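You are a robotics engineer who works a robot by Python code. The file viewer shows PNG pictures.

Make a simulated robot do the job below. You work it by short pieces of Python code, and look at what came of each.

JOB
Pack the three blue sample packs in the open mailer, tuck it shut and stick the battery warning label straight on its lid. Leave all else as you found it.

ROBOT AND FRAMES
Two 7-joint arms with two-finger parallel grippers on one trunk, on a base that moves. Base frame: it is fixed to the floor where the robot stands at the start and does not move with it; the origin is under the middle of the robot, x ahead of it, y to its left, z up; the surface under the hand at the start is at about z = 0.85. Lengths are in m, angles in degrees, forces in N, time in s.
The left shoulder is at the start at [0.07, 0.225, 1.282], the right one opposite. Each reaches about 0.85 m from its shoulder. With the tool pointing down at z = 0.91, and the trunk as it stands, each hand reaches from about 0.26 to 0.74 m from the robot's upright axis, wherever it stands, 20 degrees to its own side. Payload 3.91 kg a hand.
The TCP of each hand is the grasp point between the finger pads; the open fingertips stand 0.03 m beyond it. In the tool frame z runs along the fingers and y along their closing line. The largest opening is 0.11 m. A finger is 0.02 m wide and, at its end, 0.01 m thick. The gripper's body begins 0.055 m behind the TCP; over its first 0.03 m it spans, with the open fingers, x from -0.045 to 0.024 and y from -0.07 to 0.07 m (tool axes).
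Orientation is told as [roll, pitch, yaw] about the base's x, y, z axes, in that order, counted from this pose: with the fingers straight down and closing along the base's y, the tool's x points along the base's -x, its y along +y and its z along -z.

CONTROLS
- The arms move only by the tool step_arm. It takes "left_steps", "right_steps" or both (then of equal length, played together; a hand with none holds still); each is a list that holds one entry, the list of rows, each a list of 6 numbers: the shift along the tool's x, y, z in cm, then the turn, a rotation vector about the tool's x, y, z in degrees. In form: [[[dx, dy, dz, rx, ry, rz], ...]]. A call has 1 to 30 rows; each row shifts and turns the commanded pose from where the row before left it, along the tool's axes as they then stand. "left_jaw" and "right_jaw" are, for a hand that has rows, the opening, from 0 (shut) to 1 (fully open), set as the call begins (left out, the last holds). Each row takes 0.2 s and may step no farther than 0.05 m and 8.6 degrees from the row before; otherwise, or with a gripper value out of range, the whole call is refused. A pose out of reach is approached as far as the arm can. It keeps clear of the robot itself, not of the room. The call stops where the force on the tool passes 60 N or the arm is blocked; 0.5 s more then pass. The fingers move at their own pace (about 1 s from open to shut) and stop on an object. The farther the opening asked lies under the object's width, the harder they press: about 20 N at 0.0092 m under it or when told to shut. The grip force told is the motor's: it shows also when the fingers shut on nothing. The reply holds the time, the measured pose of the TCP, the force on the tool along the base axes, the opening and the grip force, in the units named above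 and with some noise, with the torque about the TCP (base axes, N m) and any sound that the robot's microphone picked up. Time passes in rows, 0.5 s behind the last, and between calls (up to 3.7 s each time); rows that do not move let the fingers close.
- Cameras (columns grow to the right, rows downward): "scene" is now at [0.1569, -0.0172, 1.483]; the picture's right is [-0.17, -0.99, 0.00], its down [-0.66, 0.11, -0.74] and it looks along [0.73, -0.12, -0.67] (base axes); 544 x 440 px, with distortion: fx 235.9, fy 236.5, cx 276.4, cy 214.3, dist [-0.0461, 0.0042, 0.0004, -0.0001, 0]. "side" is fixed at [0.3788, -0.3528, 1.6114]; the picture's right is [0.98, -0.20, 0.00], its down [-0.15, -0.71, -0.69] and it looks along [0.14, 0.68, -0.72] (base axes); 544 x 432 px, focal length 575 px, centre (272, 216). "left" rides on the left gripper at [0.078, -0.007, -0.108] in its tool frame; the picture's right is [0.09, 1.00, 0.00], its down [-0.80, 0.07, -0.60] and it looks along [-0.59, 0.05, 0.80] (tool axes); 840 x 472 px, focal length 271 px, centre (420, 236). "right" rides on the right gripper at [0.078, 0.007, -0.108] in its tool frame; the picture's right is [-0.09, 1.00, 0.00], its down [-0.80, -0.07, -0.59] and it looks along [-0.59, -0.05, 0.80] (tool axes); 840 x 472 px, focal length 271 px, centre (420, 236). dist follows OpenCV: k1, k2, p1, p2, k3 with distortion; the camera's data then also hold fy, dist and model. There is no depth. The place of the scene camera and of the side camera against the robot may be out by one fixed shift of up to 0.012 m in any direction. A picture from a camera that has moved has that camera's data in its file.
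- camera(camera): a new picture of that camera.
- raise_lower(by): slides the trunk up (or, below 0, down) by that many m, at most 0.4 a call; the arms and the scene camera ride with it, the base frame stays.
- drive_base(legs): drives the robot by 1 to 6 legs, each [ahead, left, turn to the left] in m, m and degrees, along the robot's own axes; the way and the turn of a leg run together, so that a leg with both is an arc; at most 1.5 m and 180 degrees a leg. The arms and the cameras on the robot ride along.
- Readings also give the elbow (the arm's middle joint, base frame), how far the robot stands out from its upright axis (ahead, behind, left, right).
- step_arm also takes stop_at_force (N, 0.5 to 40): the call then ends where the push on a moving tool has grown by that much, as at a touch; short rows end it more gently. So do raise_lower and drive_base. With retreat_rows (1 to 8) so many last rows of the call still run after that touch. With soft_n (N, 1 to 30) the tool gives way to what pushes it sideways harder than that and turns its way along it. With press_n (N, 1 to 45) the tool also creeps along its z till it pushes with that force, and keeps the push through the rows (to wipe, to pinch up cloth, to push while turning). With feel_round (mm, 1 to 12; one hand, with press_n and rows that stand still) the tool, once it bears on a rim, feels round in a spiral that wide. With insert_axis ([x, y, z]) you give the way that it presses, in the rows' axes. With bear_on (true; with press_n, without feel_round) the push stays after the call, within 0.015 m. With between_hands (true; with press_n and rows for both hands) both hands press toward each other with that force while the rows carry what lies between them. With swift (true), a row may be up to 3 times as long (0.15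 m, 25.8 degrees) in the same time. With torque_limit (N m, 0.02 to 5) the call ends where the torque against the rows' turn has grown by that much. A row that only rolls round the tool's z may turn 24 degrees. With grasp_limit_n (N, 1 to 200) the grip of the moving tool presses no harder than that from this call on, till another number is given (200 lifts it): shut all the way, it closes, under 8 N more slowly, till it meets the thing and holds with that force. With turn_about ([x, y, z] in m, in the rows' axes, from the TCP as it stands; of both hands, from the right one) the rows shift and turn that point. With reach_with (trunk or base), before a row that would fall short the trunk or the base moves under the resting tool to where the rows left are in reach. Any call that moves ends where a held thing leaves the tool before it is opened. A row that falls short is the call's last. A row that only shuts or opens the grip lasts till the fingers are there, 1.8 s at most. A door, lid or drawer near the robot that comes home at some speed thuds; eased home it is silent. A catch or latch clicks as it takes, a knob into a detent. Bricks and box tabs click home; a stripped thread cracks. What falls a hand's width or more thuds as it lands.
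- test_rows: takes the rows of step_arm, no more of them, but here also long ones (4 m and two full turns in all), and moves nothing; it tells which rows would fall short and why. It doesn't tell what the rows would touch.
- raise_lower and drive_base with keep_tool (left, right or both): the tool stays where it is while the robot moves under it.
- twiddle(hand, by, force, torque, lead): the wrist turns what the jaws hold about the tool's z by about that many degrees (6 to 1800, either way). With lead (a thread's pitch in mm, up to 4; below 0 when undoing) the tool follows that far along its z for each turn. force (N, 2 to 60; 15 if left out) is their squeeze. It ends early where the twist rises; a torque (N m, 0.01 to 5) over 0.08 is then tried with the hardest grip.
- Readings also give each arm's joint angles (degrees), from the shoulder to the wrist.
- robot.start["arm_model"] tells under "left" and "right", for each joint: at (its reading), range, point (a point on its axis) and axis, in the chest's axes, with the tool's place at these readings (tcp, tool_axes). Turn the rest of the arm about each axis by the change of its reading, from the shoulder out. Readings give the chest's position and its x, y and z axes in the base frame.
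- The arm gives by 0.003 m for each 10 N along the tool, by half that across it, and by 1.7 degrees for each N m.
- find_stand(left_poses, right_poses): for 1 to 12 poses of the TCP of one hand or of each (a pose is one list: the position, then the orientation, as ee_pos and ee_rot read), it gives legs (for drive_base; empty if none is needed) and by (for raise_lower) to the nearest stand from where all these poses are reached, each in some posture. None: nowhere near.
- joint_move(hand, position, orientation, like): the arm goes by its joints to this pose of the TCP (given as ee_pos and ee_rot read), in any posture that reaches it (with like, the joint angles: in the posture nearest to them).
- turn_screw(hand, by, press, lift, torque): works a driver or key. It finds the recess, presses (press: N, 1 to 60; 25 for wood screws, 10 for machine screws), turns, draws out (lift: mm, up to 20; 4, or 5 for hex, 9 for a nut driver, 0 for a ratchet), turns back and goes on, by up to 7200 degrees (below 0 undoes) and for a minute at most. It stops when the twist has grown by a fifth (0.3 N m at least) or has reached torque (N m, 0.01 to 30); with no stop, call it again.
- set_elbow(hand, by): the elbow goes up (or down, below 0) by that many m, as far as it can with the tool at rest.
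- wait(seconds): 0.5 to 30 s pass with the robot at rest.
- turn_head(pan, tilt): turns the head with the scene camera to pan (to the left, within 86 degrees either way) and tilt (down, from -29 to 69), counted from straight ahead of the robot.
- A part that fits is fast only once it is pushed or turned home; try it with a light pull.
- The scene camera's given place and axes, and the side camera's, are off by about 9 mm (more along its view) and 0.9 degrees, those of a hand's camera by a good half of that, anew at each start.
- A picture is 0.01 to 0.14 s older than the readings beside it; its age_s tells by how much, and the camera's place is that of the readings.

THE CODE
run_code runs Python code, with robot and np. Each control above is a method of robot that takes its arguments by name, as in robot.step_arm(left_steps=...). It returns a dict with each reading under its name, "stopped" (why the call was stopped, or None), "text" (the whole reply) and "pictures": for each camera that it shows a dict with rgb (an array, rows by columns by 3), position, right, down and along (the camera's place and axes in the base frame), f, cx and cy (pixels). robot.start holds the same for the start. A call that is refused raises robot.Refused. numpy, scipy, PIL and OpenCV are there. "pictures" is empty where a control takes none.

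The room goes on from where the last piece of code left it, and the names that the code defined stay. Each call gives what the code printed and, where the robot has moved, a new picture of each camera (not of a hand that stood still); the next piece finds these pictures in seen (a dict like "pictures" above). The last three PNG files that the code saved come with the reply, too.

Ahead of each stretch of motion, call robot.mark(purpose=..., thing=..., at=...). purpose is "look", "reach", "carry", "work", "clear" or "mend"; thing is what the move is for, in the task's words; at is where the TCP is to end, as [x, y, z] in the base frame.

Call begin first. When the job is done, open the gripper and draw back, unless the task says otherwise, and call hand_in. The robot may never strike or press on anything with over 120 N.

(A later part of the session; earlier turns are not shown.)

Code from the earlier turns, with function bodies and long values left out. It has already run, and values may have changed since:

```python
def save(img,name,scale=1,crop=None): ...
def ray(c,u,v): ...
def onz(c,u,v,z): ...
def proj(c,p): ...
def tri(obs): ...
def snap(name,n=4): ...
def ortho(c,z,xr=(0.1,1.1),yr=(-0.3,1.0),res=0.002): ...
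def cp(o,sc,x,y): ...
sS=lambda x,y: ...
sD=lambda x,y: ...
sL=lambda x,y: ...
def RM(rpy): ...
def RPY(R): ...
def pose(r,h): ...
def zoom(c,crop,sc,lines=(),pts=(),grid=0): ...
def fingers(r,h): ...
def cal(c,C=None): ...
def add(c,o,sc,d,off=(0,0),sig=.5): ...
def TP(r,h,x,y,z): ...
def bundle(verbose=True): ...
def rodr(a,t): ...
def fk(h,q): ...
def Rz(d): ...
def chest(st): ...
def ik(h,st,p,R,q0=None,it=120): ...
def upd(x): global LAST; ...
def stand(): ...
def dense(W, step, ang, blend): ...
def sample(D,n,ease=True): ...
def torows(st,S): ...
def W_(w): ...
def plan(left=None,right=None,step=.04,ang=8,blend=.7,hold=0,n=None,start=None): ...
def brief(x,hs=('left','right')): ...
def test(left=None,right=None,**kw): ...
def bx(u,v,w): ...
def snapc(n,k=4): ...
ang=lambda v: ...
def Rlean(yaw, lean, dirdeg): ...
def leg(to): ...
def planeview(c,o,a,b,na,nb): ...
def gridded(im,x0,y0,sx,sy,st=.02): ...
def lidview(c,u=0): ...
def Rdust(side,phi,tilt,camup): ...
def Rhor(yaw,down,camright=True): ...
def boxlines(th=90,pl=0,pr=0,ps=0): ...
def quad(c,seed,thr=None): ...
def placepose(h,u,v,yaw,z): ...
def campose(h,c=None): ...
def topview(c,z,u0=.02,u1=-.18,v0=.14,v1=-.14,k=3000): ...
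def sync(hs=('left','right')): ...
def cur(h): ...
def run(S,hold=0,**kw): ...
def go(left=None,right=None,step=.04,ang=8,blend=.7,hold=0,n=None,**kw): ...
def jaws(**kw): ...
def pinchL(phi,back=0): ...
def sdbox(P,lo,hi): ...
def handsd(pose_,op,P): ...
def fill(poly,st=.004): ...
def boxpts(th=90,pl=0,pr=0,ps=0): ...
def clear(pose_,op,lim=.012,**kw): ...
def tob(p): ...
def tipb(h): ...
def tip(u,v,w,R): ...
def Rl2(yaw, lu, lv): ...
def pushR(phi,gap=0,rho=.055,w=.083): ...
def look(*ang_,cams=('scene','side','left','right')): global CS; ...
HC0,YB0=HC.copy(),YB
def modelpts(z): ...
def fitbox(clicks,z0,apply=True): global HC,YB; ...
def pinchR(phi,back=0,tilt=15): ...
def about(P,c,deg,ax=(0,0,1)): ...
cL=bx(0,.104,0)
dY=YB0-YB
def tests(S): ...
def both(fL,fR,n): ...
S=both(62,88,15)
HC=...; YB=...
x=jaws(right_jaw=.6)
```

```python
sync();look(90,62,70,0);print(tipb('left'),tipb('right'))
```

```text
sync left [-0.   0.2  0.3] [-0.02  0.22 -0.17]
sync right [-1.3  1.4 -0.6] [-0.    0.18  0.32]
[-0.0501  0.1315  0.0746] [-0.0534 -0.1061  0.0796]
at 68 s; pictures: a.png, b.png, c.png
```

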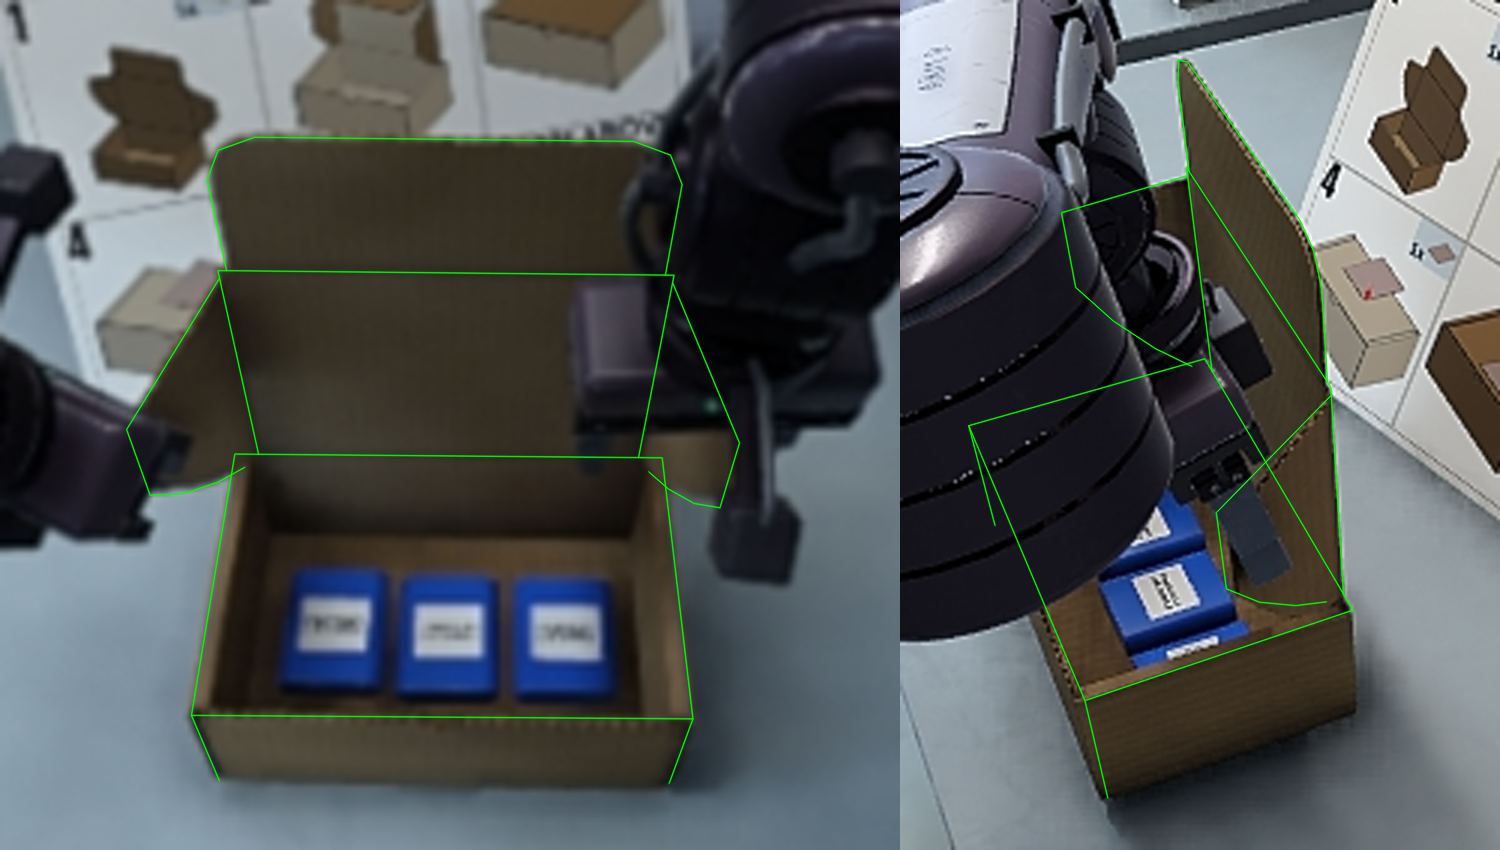

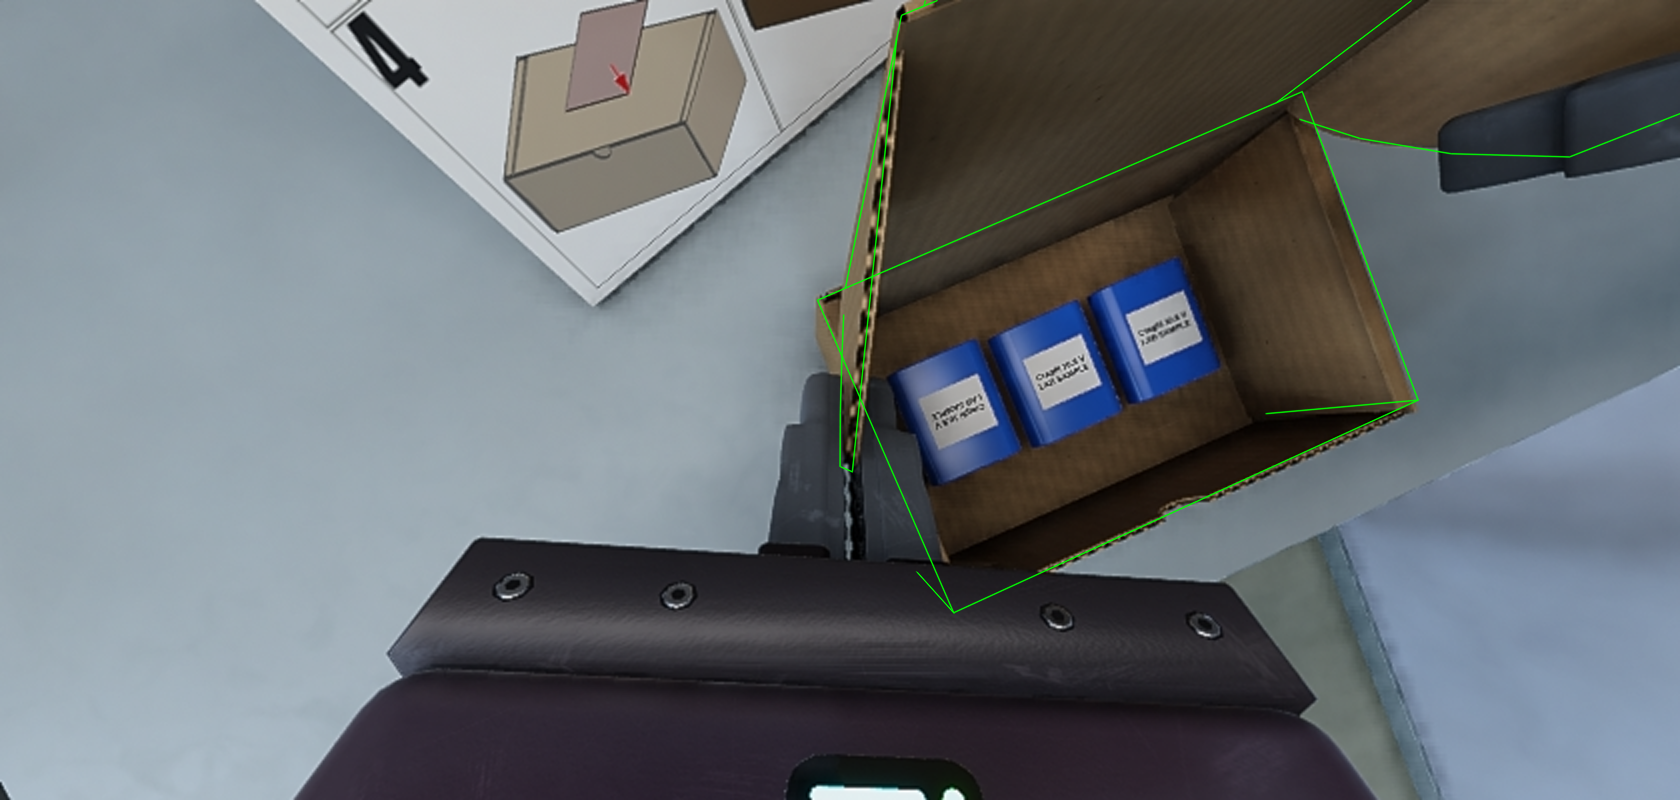

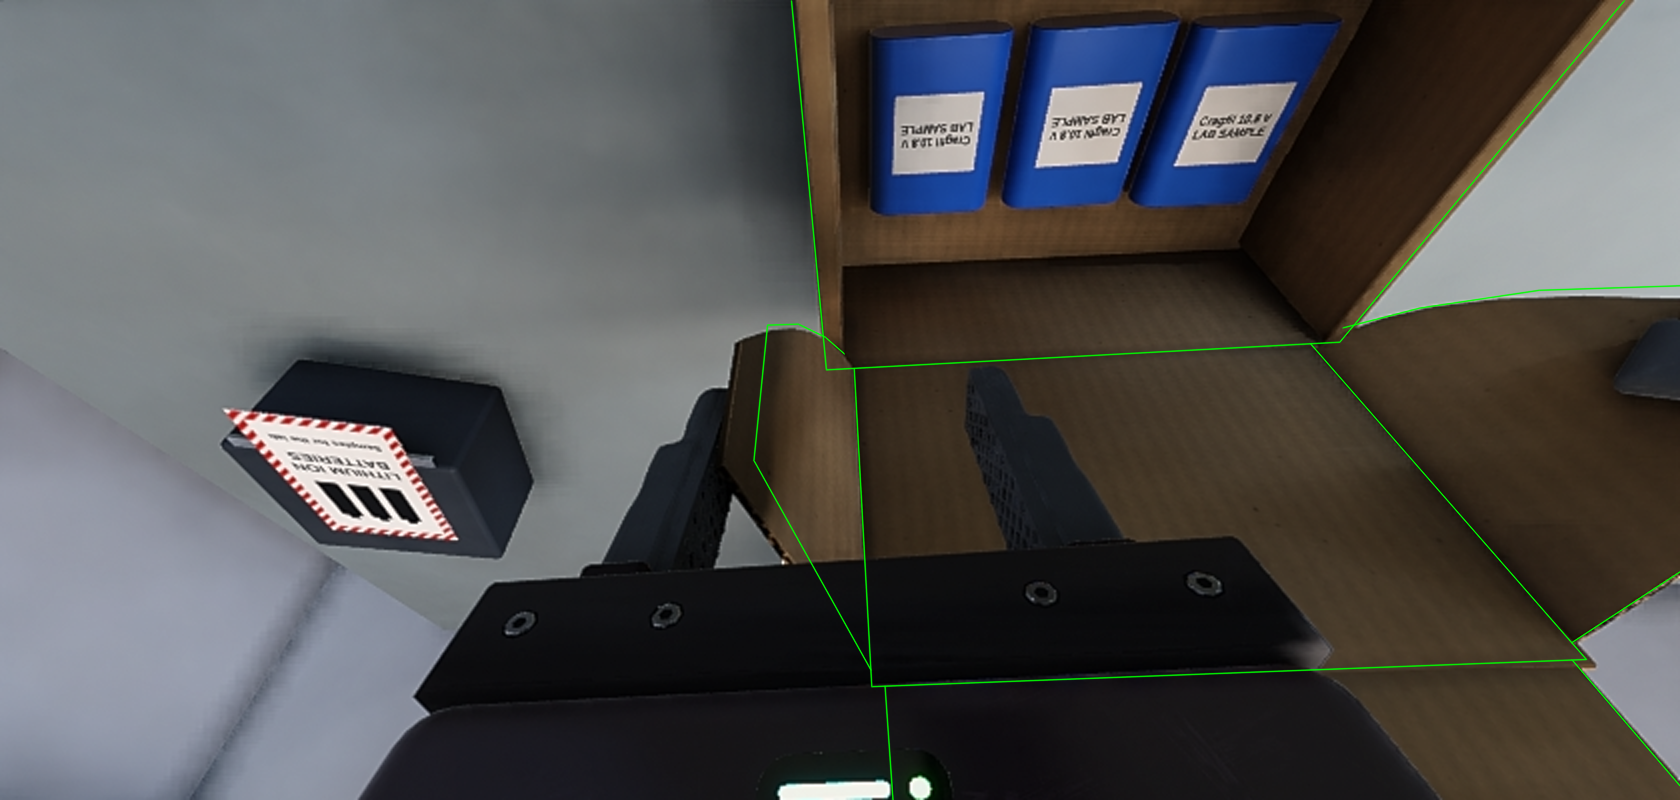

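```python
x=upd(robot.wait(seconds=1.0));brief(x)
```

```text
t 69.1 stopped: None | base [-0.0862, 0.2494, 14.3] chest z 1.2788
  left [0.325, 0.5027, 1.032] [0.0, 34.9, 166.0] F [-0.1, -0.4, 0.6] T [-0.02, 0.02, -0.07] open 0.0024 20.0 q [110.4, 59.9, -118.6, 131.2, -47.3, -21.5, -54.8]
  right [0.3877, 0.2654, 1.0412] [-0.3, -15.1, 16.1] F [0.2, -0.4, -0.3] T [0.04, 0.0, -0.02] open 0.0664 0.2 q [108.3, 33.6, -106.7, 115.3, -74.9, -4.0, 169.0]
  > left_mean force: [-0.24, 0.52, -0.22]
  > right_mean force: [-0.27, -0.59, -0.39]
at 69 s; pictures: scene, side
```

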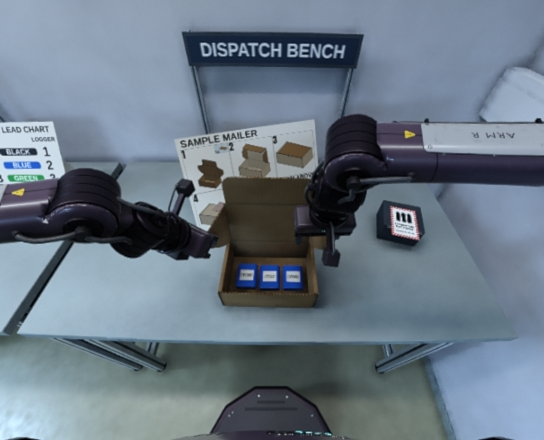

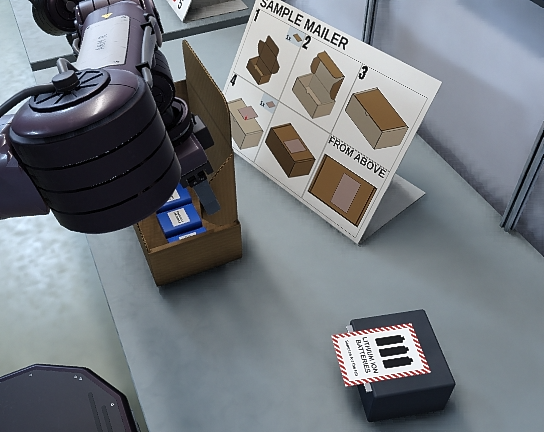

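```python
sync(['right'])
OPN=.0664
def pushR2(phi,gap=0,rho=.058,w=.08):
    k=np.clip((phi-63)/70,0,1);R=Rl2(16+22*k,15+2*k,0)
    f=np.radians(phi);e=np.array([-np.sin(f),-np.cos(f),0]);n=np.array([np.cos(f),-np.sin(f),0])
    Rb=Rz(-YB)@R;cs=np.array([[a*.01,y,z] for a in(-1,1) for y,z in((0,0),(-.01,-.001),(0,-.035))])@Rb.T
    i=np.argmin(cs@n);c=np.array([0,-.104,w])+e*(rho-.003)+n*(-cs[i]@n+.0015+gap)+Rb[:,1]*OPN/2
    return tip(*c,R)
fs=[70,82,96,110,123,134,142]
for f in [63]+fs+[155,165]: q_=pushR2(f);print(f,tob(q_[0]+q_[1][:,2]*.03),clear(q_,OPN,pr=f,pl=62))
S={'right':[pushR2(f) for f in fs]};t_=robot.test_rows(right_steps=[torows(cur('right'),S['right'])])['text'];print(t_)
if t_.startswith('every'):
    robot.mark(purpose='work',thing='right dust flap of the mailer',at=S['right'][-1][0].tolist())
    x=run(S,hold=3)
    look(90,62,142,0)
```

```text
sync right [0.1 0.  0.1] [ 0.01 -0.02 -0.  ]
63 [-0.0457 -0.1044  0.0797] ['f-/dR 1']
70 [-0.0515 -0.0965  0.0794] ['f-/dR 2']
82 [-0.0585 -0.0816  0.0788] ['f-/dR 1']
96 [-0.062  -0.0704  0.0781] ['f-/dR 2']
110 [-0.0633 -0.0603  0.0773] ['f-/dR 2']
123 [-0.0625 -0.0508  0.0766] ['f-/dR 2']
134 [-0.0597 -0.043   0.0761] ['f-/dR 2']
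142 [-0.0553 -0.037   0.0761] ['f-/dR 2']
155 [-0.0462 -0.0285  0.0761] ['f-/dR 2']
165 [-0.0388 -0.0237  0.0761] ['f-/dR 2']
every row is in reach
t 71.2 stopped: None | base [-0.0862, 0.2494, 14.3] chest z 1.28
  right [0.3655, 0.3334, 1.0366] [-7.1, -15.5, 38.7] F [-0.6, -0.9, 1.0] T [0.03, 0.01, 0.0] open 0.0663 0.2 q [108.6, 19.4, -107.2, 110.1, -73.9, -4.5, 156.5]
  > left_mean force: [-0.1, 0.91, 0.26]
  > right_mean force: [-0.51, -1.1, 0.53]
  > right joints allow a turn about the tool's z of: [20.0, -350.0]
at 71 s; pictures: scene, right, side, a.png, b.png, c.png
```

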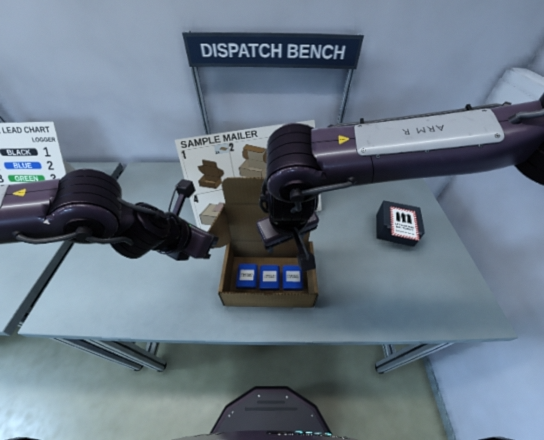

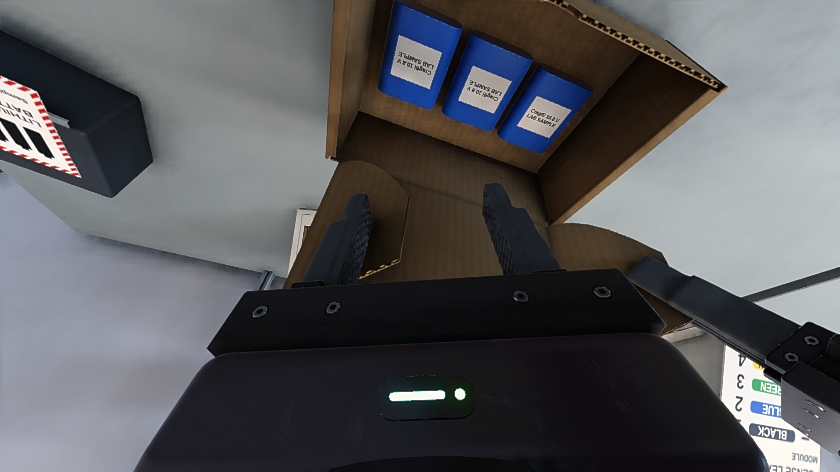

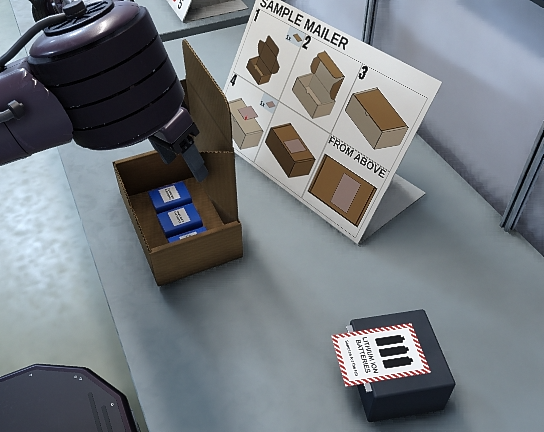

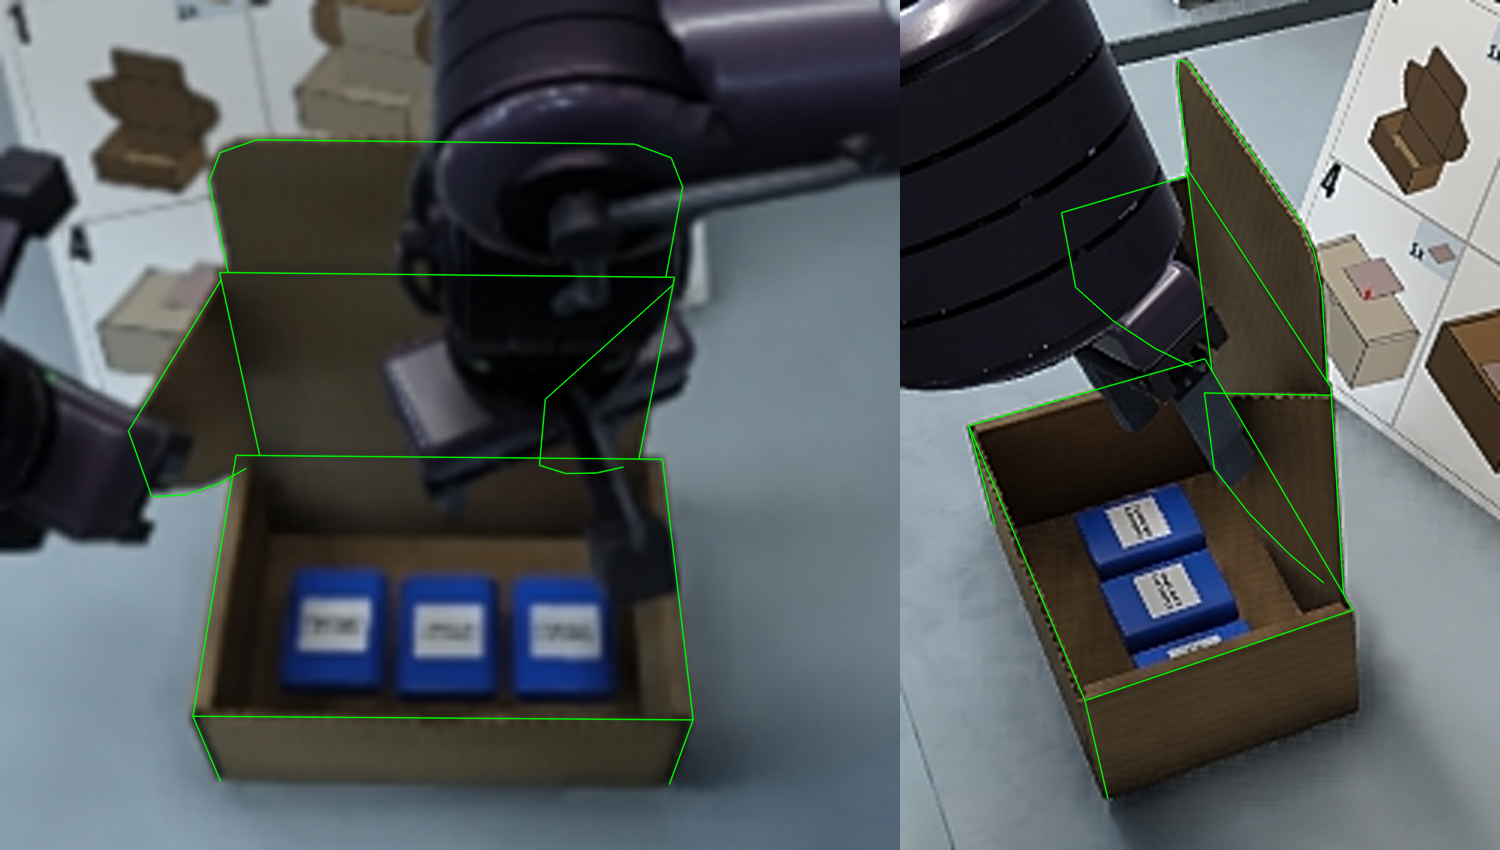

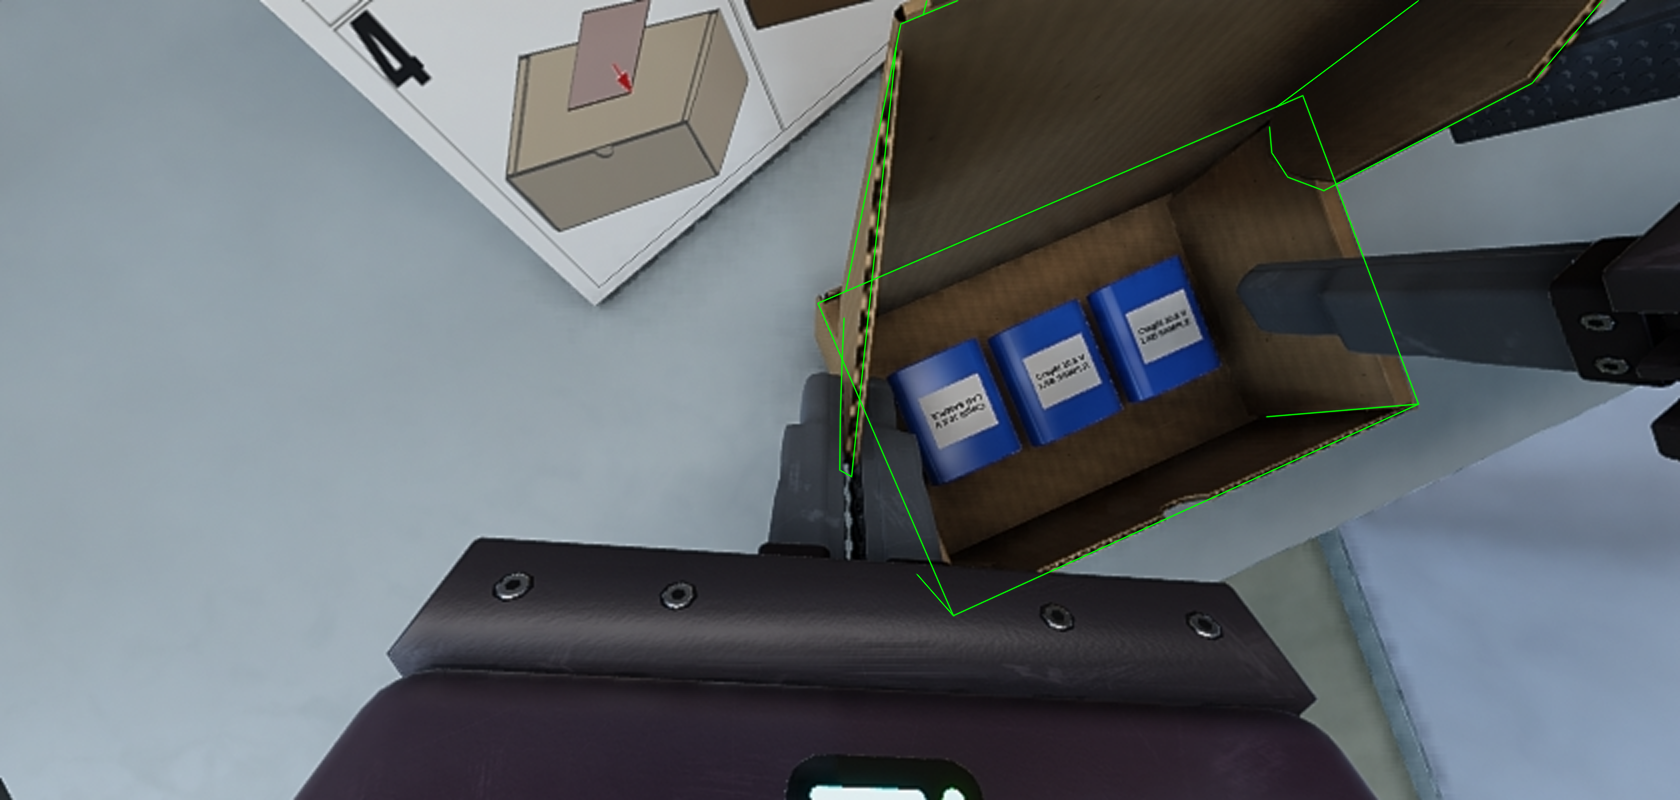

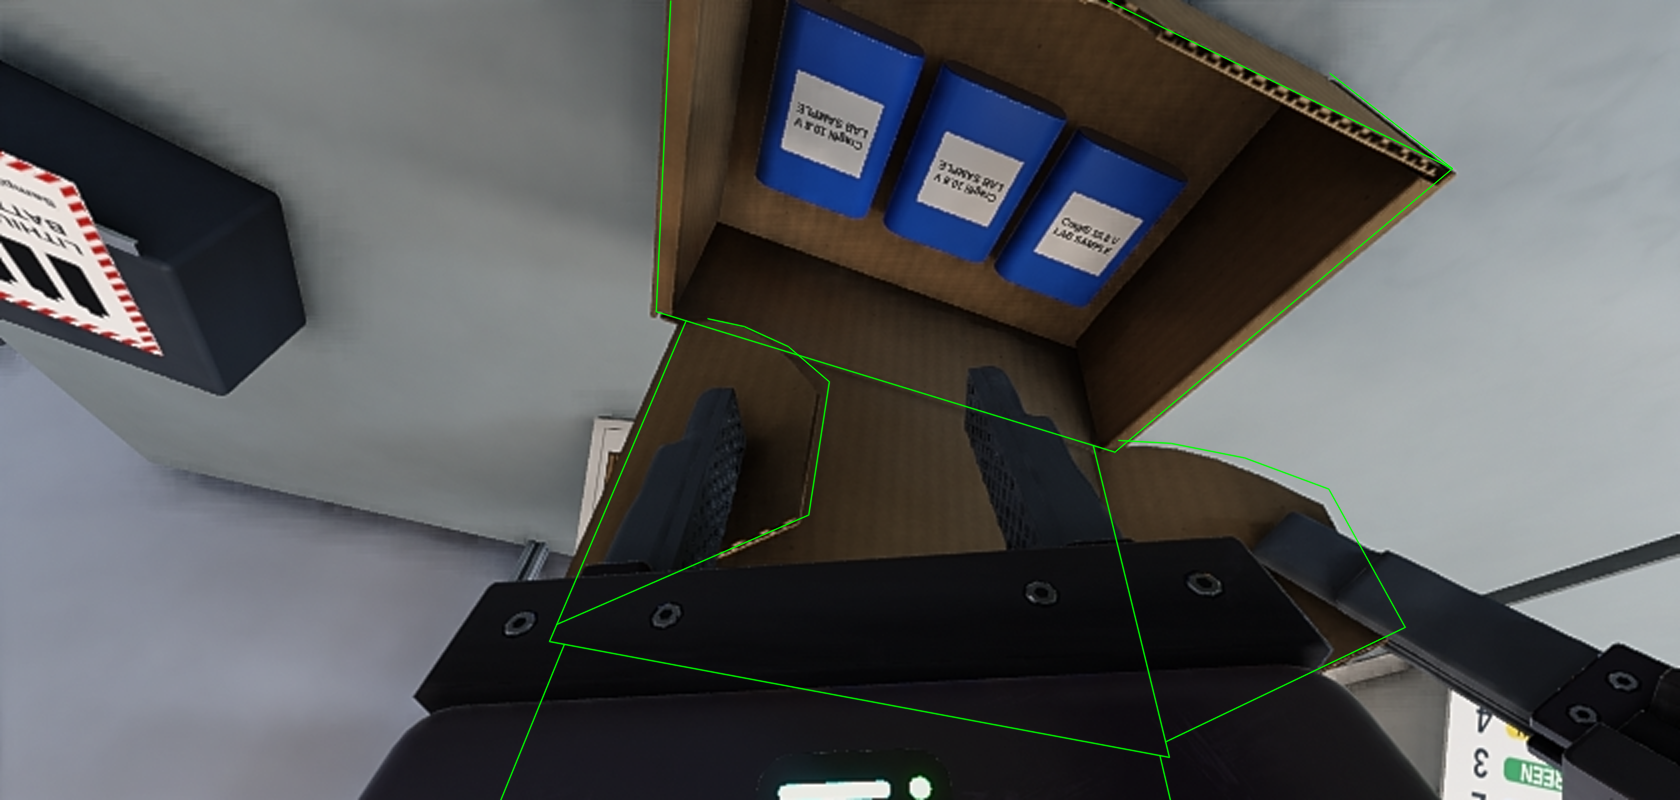

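```python
sync(['right'])
robot.mark(purpose='clear',thing='right dust flap of the mailer',at=pushR2(78)[0].tolist())
x=run({'right':[pushR2(f) for f in(130,112,94,78)]})
```

```text
sync right [ 0.8 -1.4  1.8] [ 0.02  0.12 -0.41]
t 72.4 stopped: None | base [-0.0862, 0.2494, 14.3] chest z 1.2804
  right [0.3789, 0.2859, 1.0367] [-1.6, -15.3, 21.1] F [-0.3, -0.8, 0.5] T [0.02, -0.02, -0.02] open 0.0663 0.0 q [107.4, 29.3, -106.4, 114.2, -75.1, -4.9, 167.4]
  > right joints allow a turn about the tool's z of: [0.0, -350.0]
at 72 s; pictures: scene, right, side
```

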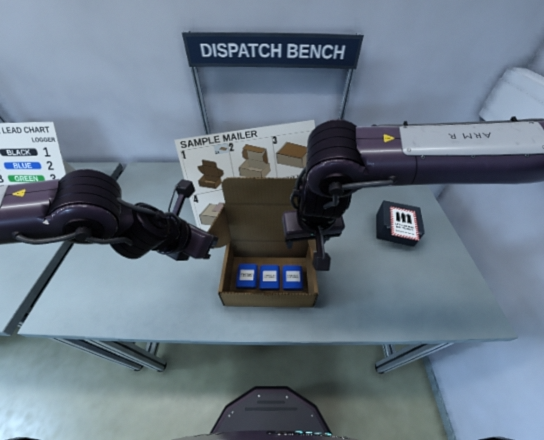

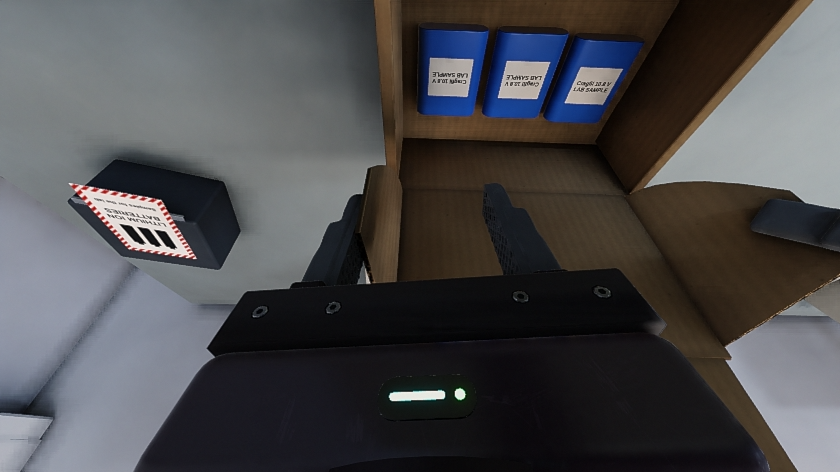

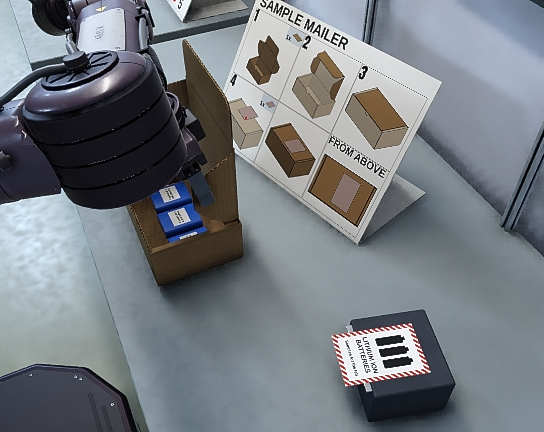

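```python
sync();look(90,62,95,0);print(tipb('left'),tipb('right'))
```

```text
sync left [ 1.2 -0.7  0.2] [ 0.1  -0.12  0.16]
sync right [ 1.3  1.1 -1.7] [0.22 0.09 0.19]
[-0.0491  0.1306  0.0748] [-0.0551 -0.0858  0.0773]
at 72 s; pictures: a.png, b.png, c.png
```

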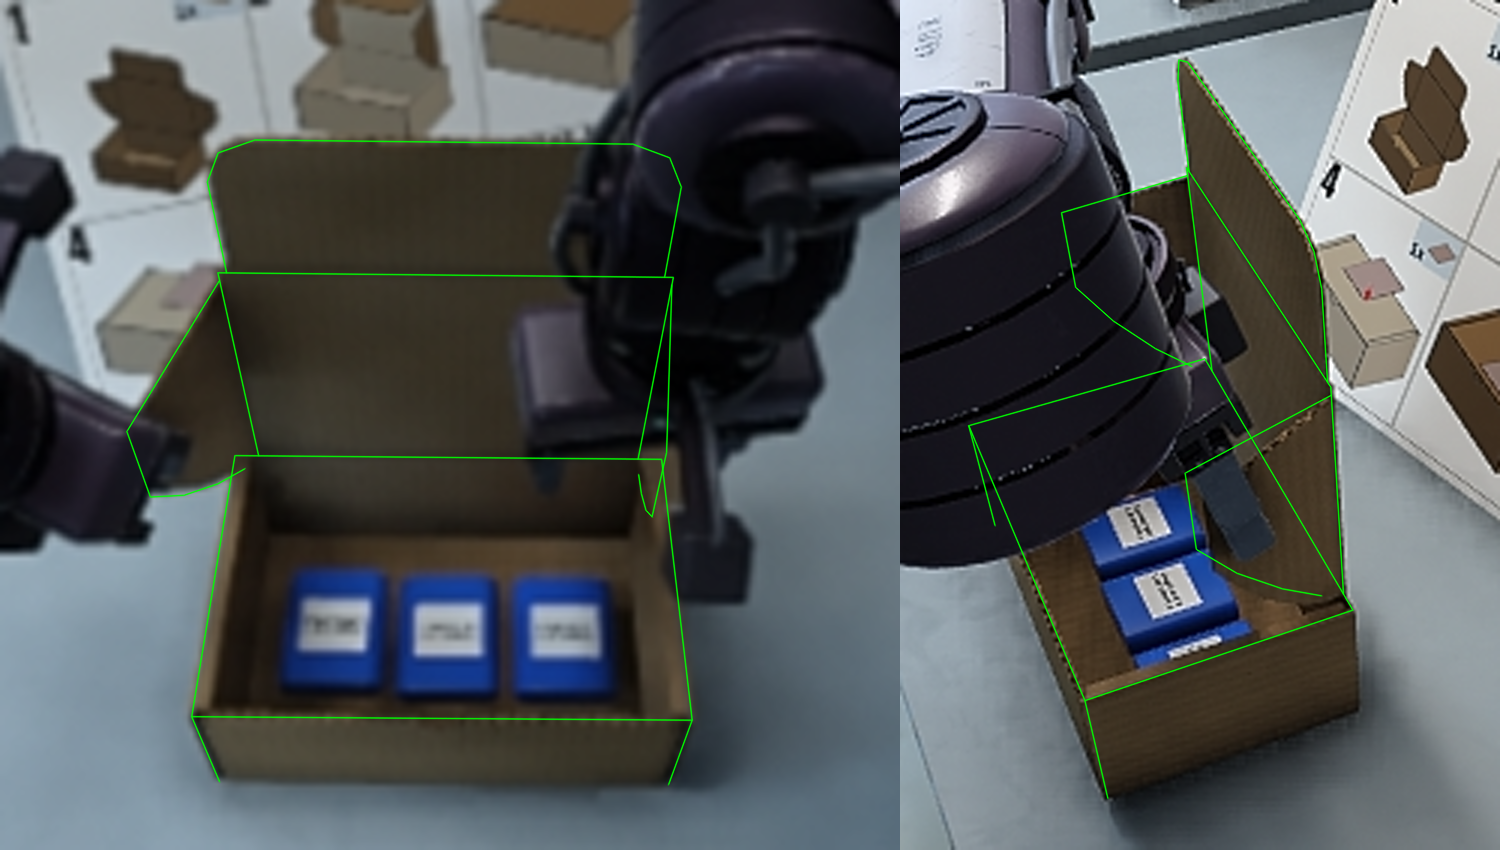

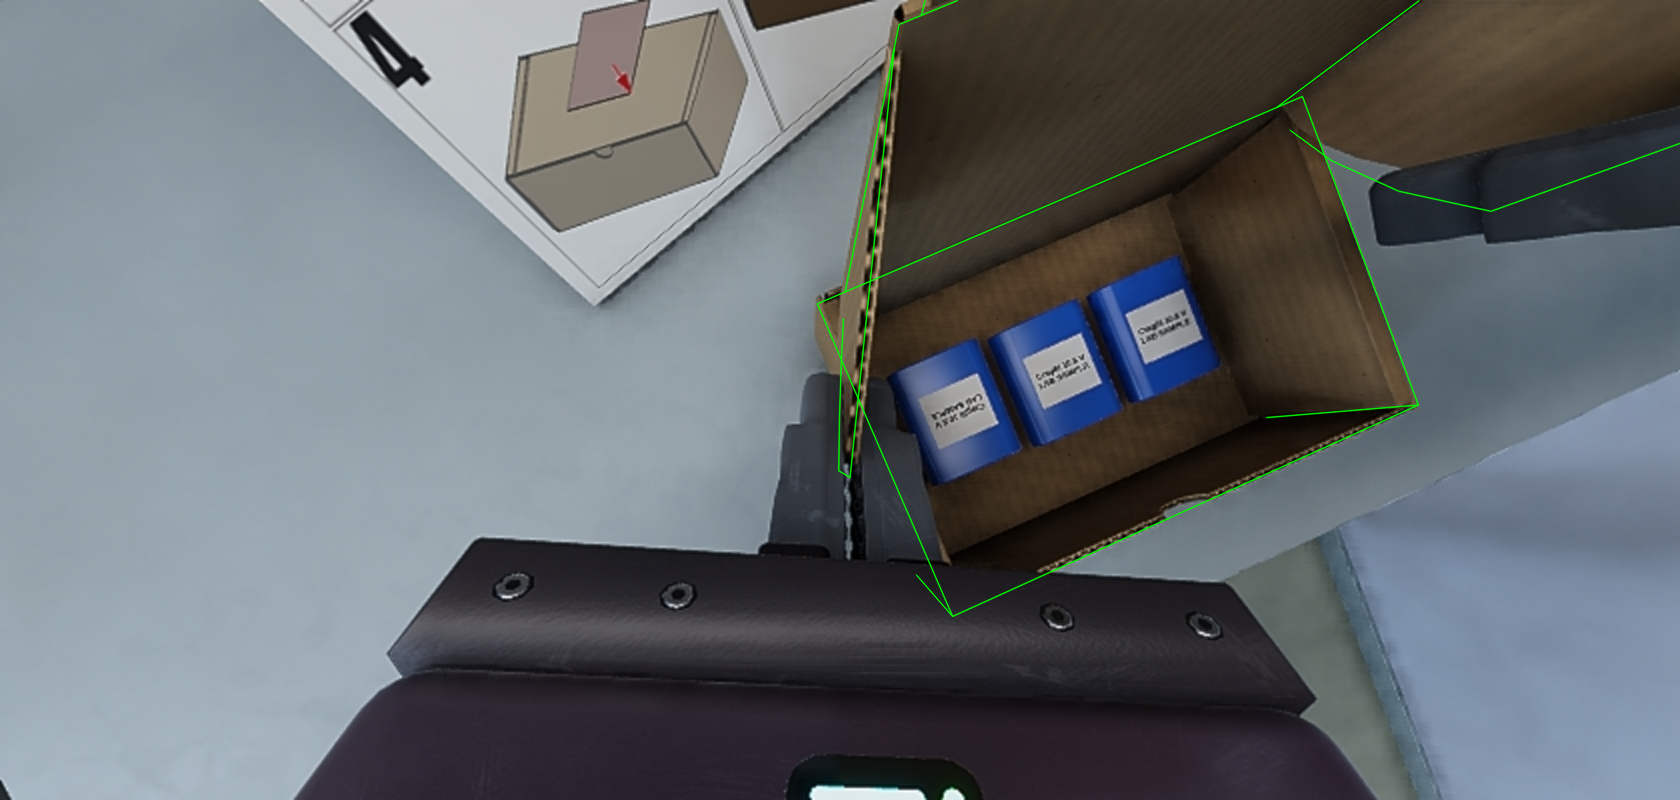

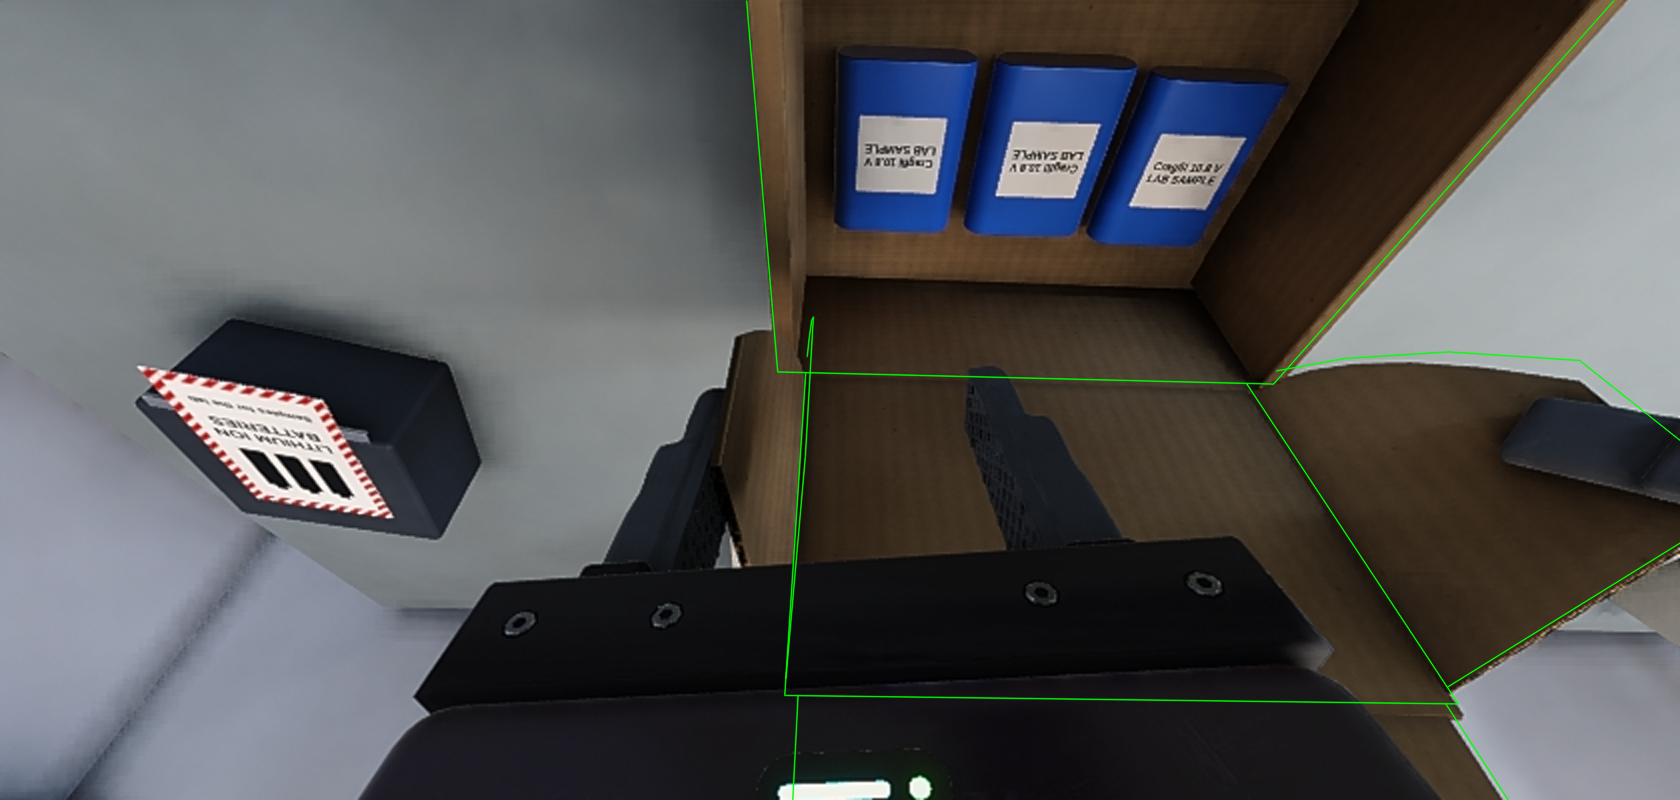

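```python
x=upd(robot.wait(seconds=1.5));brief(x)
c=snapc('right',8);g=dict(c);g['rgb']=(255*(c['rgb']/255.)**.55).astype(np.uint8)
save(zoom(cal(g),(290,140,440,300),8),'a.png')
```

```text
t 73.9 stopped: None | base [-0.0862, 0.2494, 14.3] chest z 1.2804
  left [0.3252, 0.5044, 1.0317] [0.1, 35.1, 166.2] F [-0.2, 0.4, -0.5] T [0.0, 0.03, 0.0] open 0.0024 20.2 q [110.2, 59.9, -118.8, 131.1, -47.1, -21.9, -54.9]
  right [0.3789, 0.2863, 1.0363] [-1.9, -15.4, 21.3] F [-1.2, -0.7, -0.5] T [0.01, 0.01, 0.02] open 0.0663 0.0 q [107.4, 29.3, -106.5, 114.1, -75.1, -5.0, 167.3]
  > left_mean force: [-0.26, 0.98, 0.07]
  > right_mean force: [0.04, -0.23, -0.25]
at 74 s; pictures: scene, side, a.png
```

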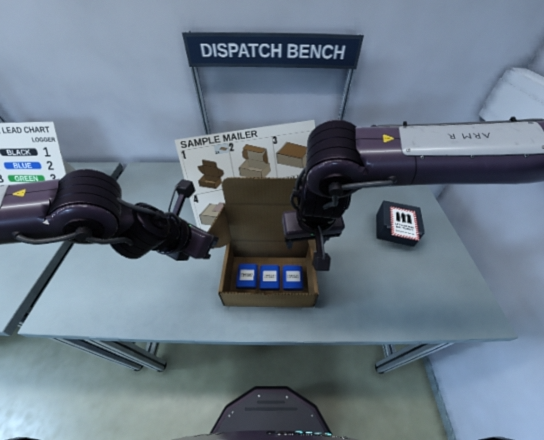

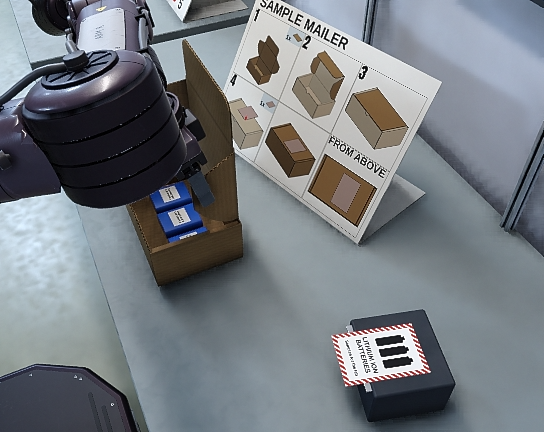

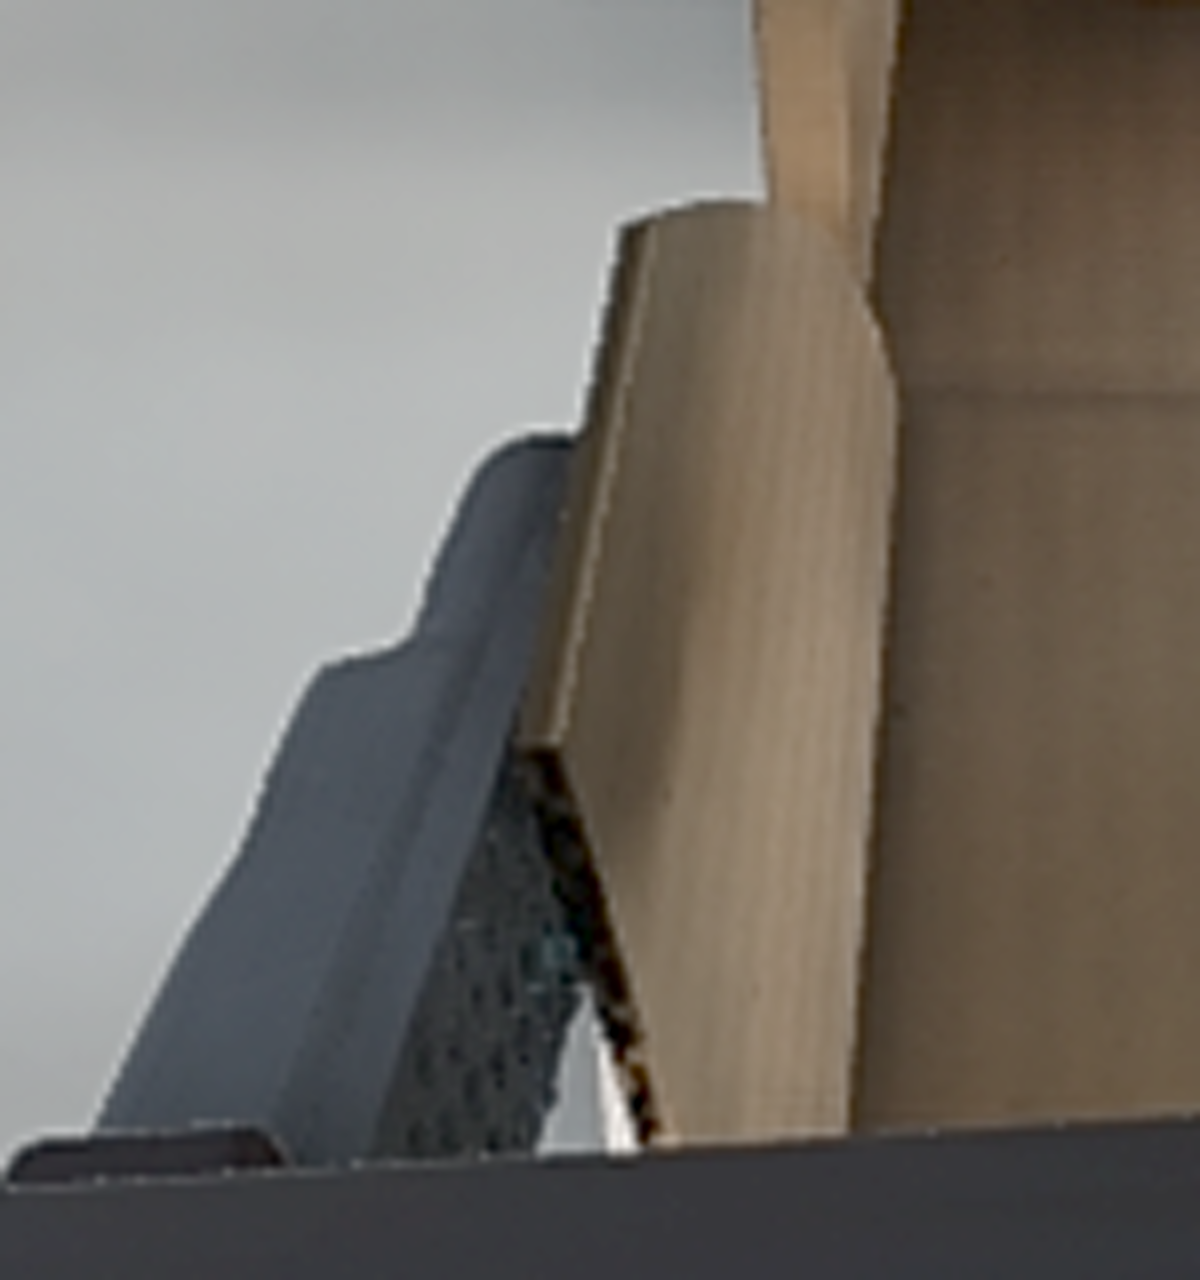

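```python
sync()
HC=bx(.001,0,0)
cL=bx(0,.104,0);VAX=Rz(YB)@np.array([0,1.,0]);PL1=cur('left')
def lidrot(P,a): return about(P,HC,-a,VAX)
print(tob(lidrot((bx(0,0,.1),np.eye(3)),30)[0]))
def pushR3(phi,rho=.058,w=.082,yaw=24,lv=0):
    R=Rl2(yaw,15,lv)
    f=np.radians(phi);e=np.array([-np.sin(f),-np.cos(f),0]);n=np.array([np.cos(f),-np.sin(f),0])
    Rb=Rz(-YB)@R;cs=np.array([[a*.01,y,z] for a in(-1,1) for y,z in((0,0),(-.01,-.001),(0,-.035))])@Rb.T
    i=np.argmin(cs@n);c=np.array([0,-.104,w])+e*(rho-.003)+n*(-cs[i]@n+.0015)+Rb[:,1]*OPN/2
    return tip(*c,R)
def lower(amax=40,lv=0,yaw=24):
    fl=[65,72,80,87,92,94]+[95]*7;fr=[80,84,88,92,95,96]+[96]*7;al=np.array([0,0,0,1,3.5,8,14,20,26,31.5,36,39,40])*amax/40
    k=np.clip(np.arange(1,14)/7,0,1)
    return {'left':[lidrot(about(PL1,cL,f-62),a) for f,a in zip(fl,al)],'right':[lidrot(pushR3(f,lv=lv*j,yaw=21+(yaw-21)*j),a) for f,a,j in zip(fr,al,k)]}
for lv,yw in((0,24),(12,30),(20,40)):
    S=lower(40,lv,yw);print(lv,yw,clear(S['right'][-1],OPN,th=50,pl=95,pr=96),clear(S['left'][-1],.003,th=50,pl=95,pr=96));tests(S)
tests({'left':S['left']})
```

```text
sync left [-0.   0.1 -0. ] [-0.01 -0.03 -0.07]
sync right [-0.2  0.2 -1.2] [-0.21 -0.08  0.19]
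[-0.05   -0.      0.0866]
0 24 ['f-/dR 2'] ['f-/rim 11', 'f+/dL 1', 'f-/dL 1']
left hand would fall short: row 9, 10, 11, 12 (row 9: joint 5 at its end (1 is at the shoulder); short by 0.006 m and 3.0 degrees; another posture of the arm reaches the last pose; with reach_with the robot looks for a place from which the rows are in reach)
right hand would fall short: row 7, 8, 9, 10, 11, 12 (row 7: joint 5, 7 at its end (1 is at the shoulder); short by 0.009 m and 3.0 degrees; another posture of the arm reaches the last pose; with reach_with the robot looks for a place from which the rows are in reach)
12 30 ['f-/dR 2'] ['f-/rim 11', 'f+/dL 1', 'f-/dL 1']
left hand would fall short: row 9, 10, 11, 12 (row 9: joint 5 at its end (1 is at the shoulder); short by 0.006 m and 3.0 degrees; another posture of the arm reaches the last pose; with reach_with the robot looks for a place from which the rows are in reach)
20 40 ['f-/dR 2'] ['f-/rim 11', 'f+/dL 1', 'f-/dL 1']
left hand would fall short: row 9, 10, 11, 12 (row 9: joint 5 at its end (1 is at the shoulder); short by 0.006 m and 3.0 degrees; another posture of the arm reaches the last pose; with reach_with the robot looks for a place from which the rows are in reach)
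left hand would fall short: row 9, 10, 11, 12 (row 9: joint 5 at its end (1 is at the shoulder); short by 0.006 m and 3.0 degrees; another posture of the arm reaches the last pose; with reach_with the robot looks for a place from which the rows are in reach)
at 74 s; pictures: scene, side
```

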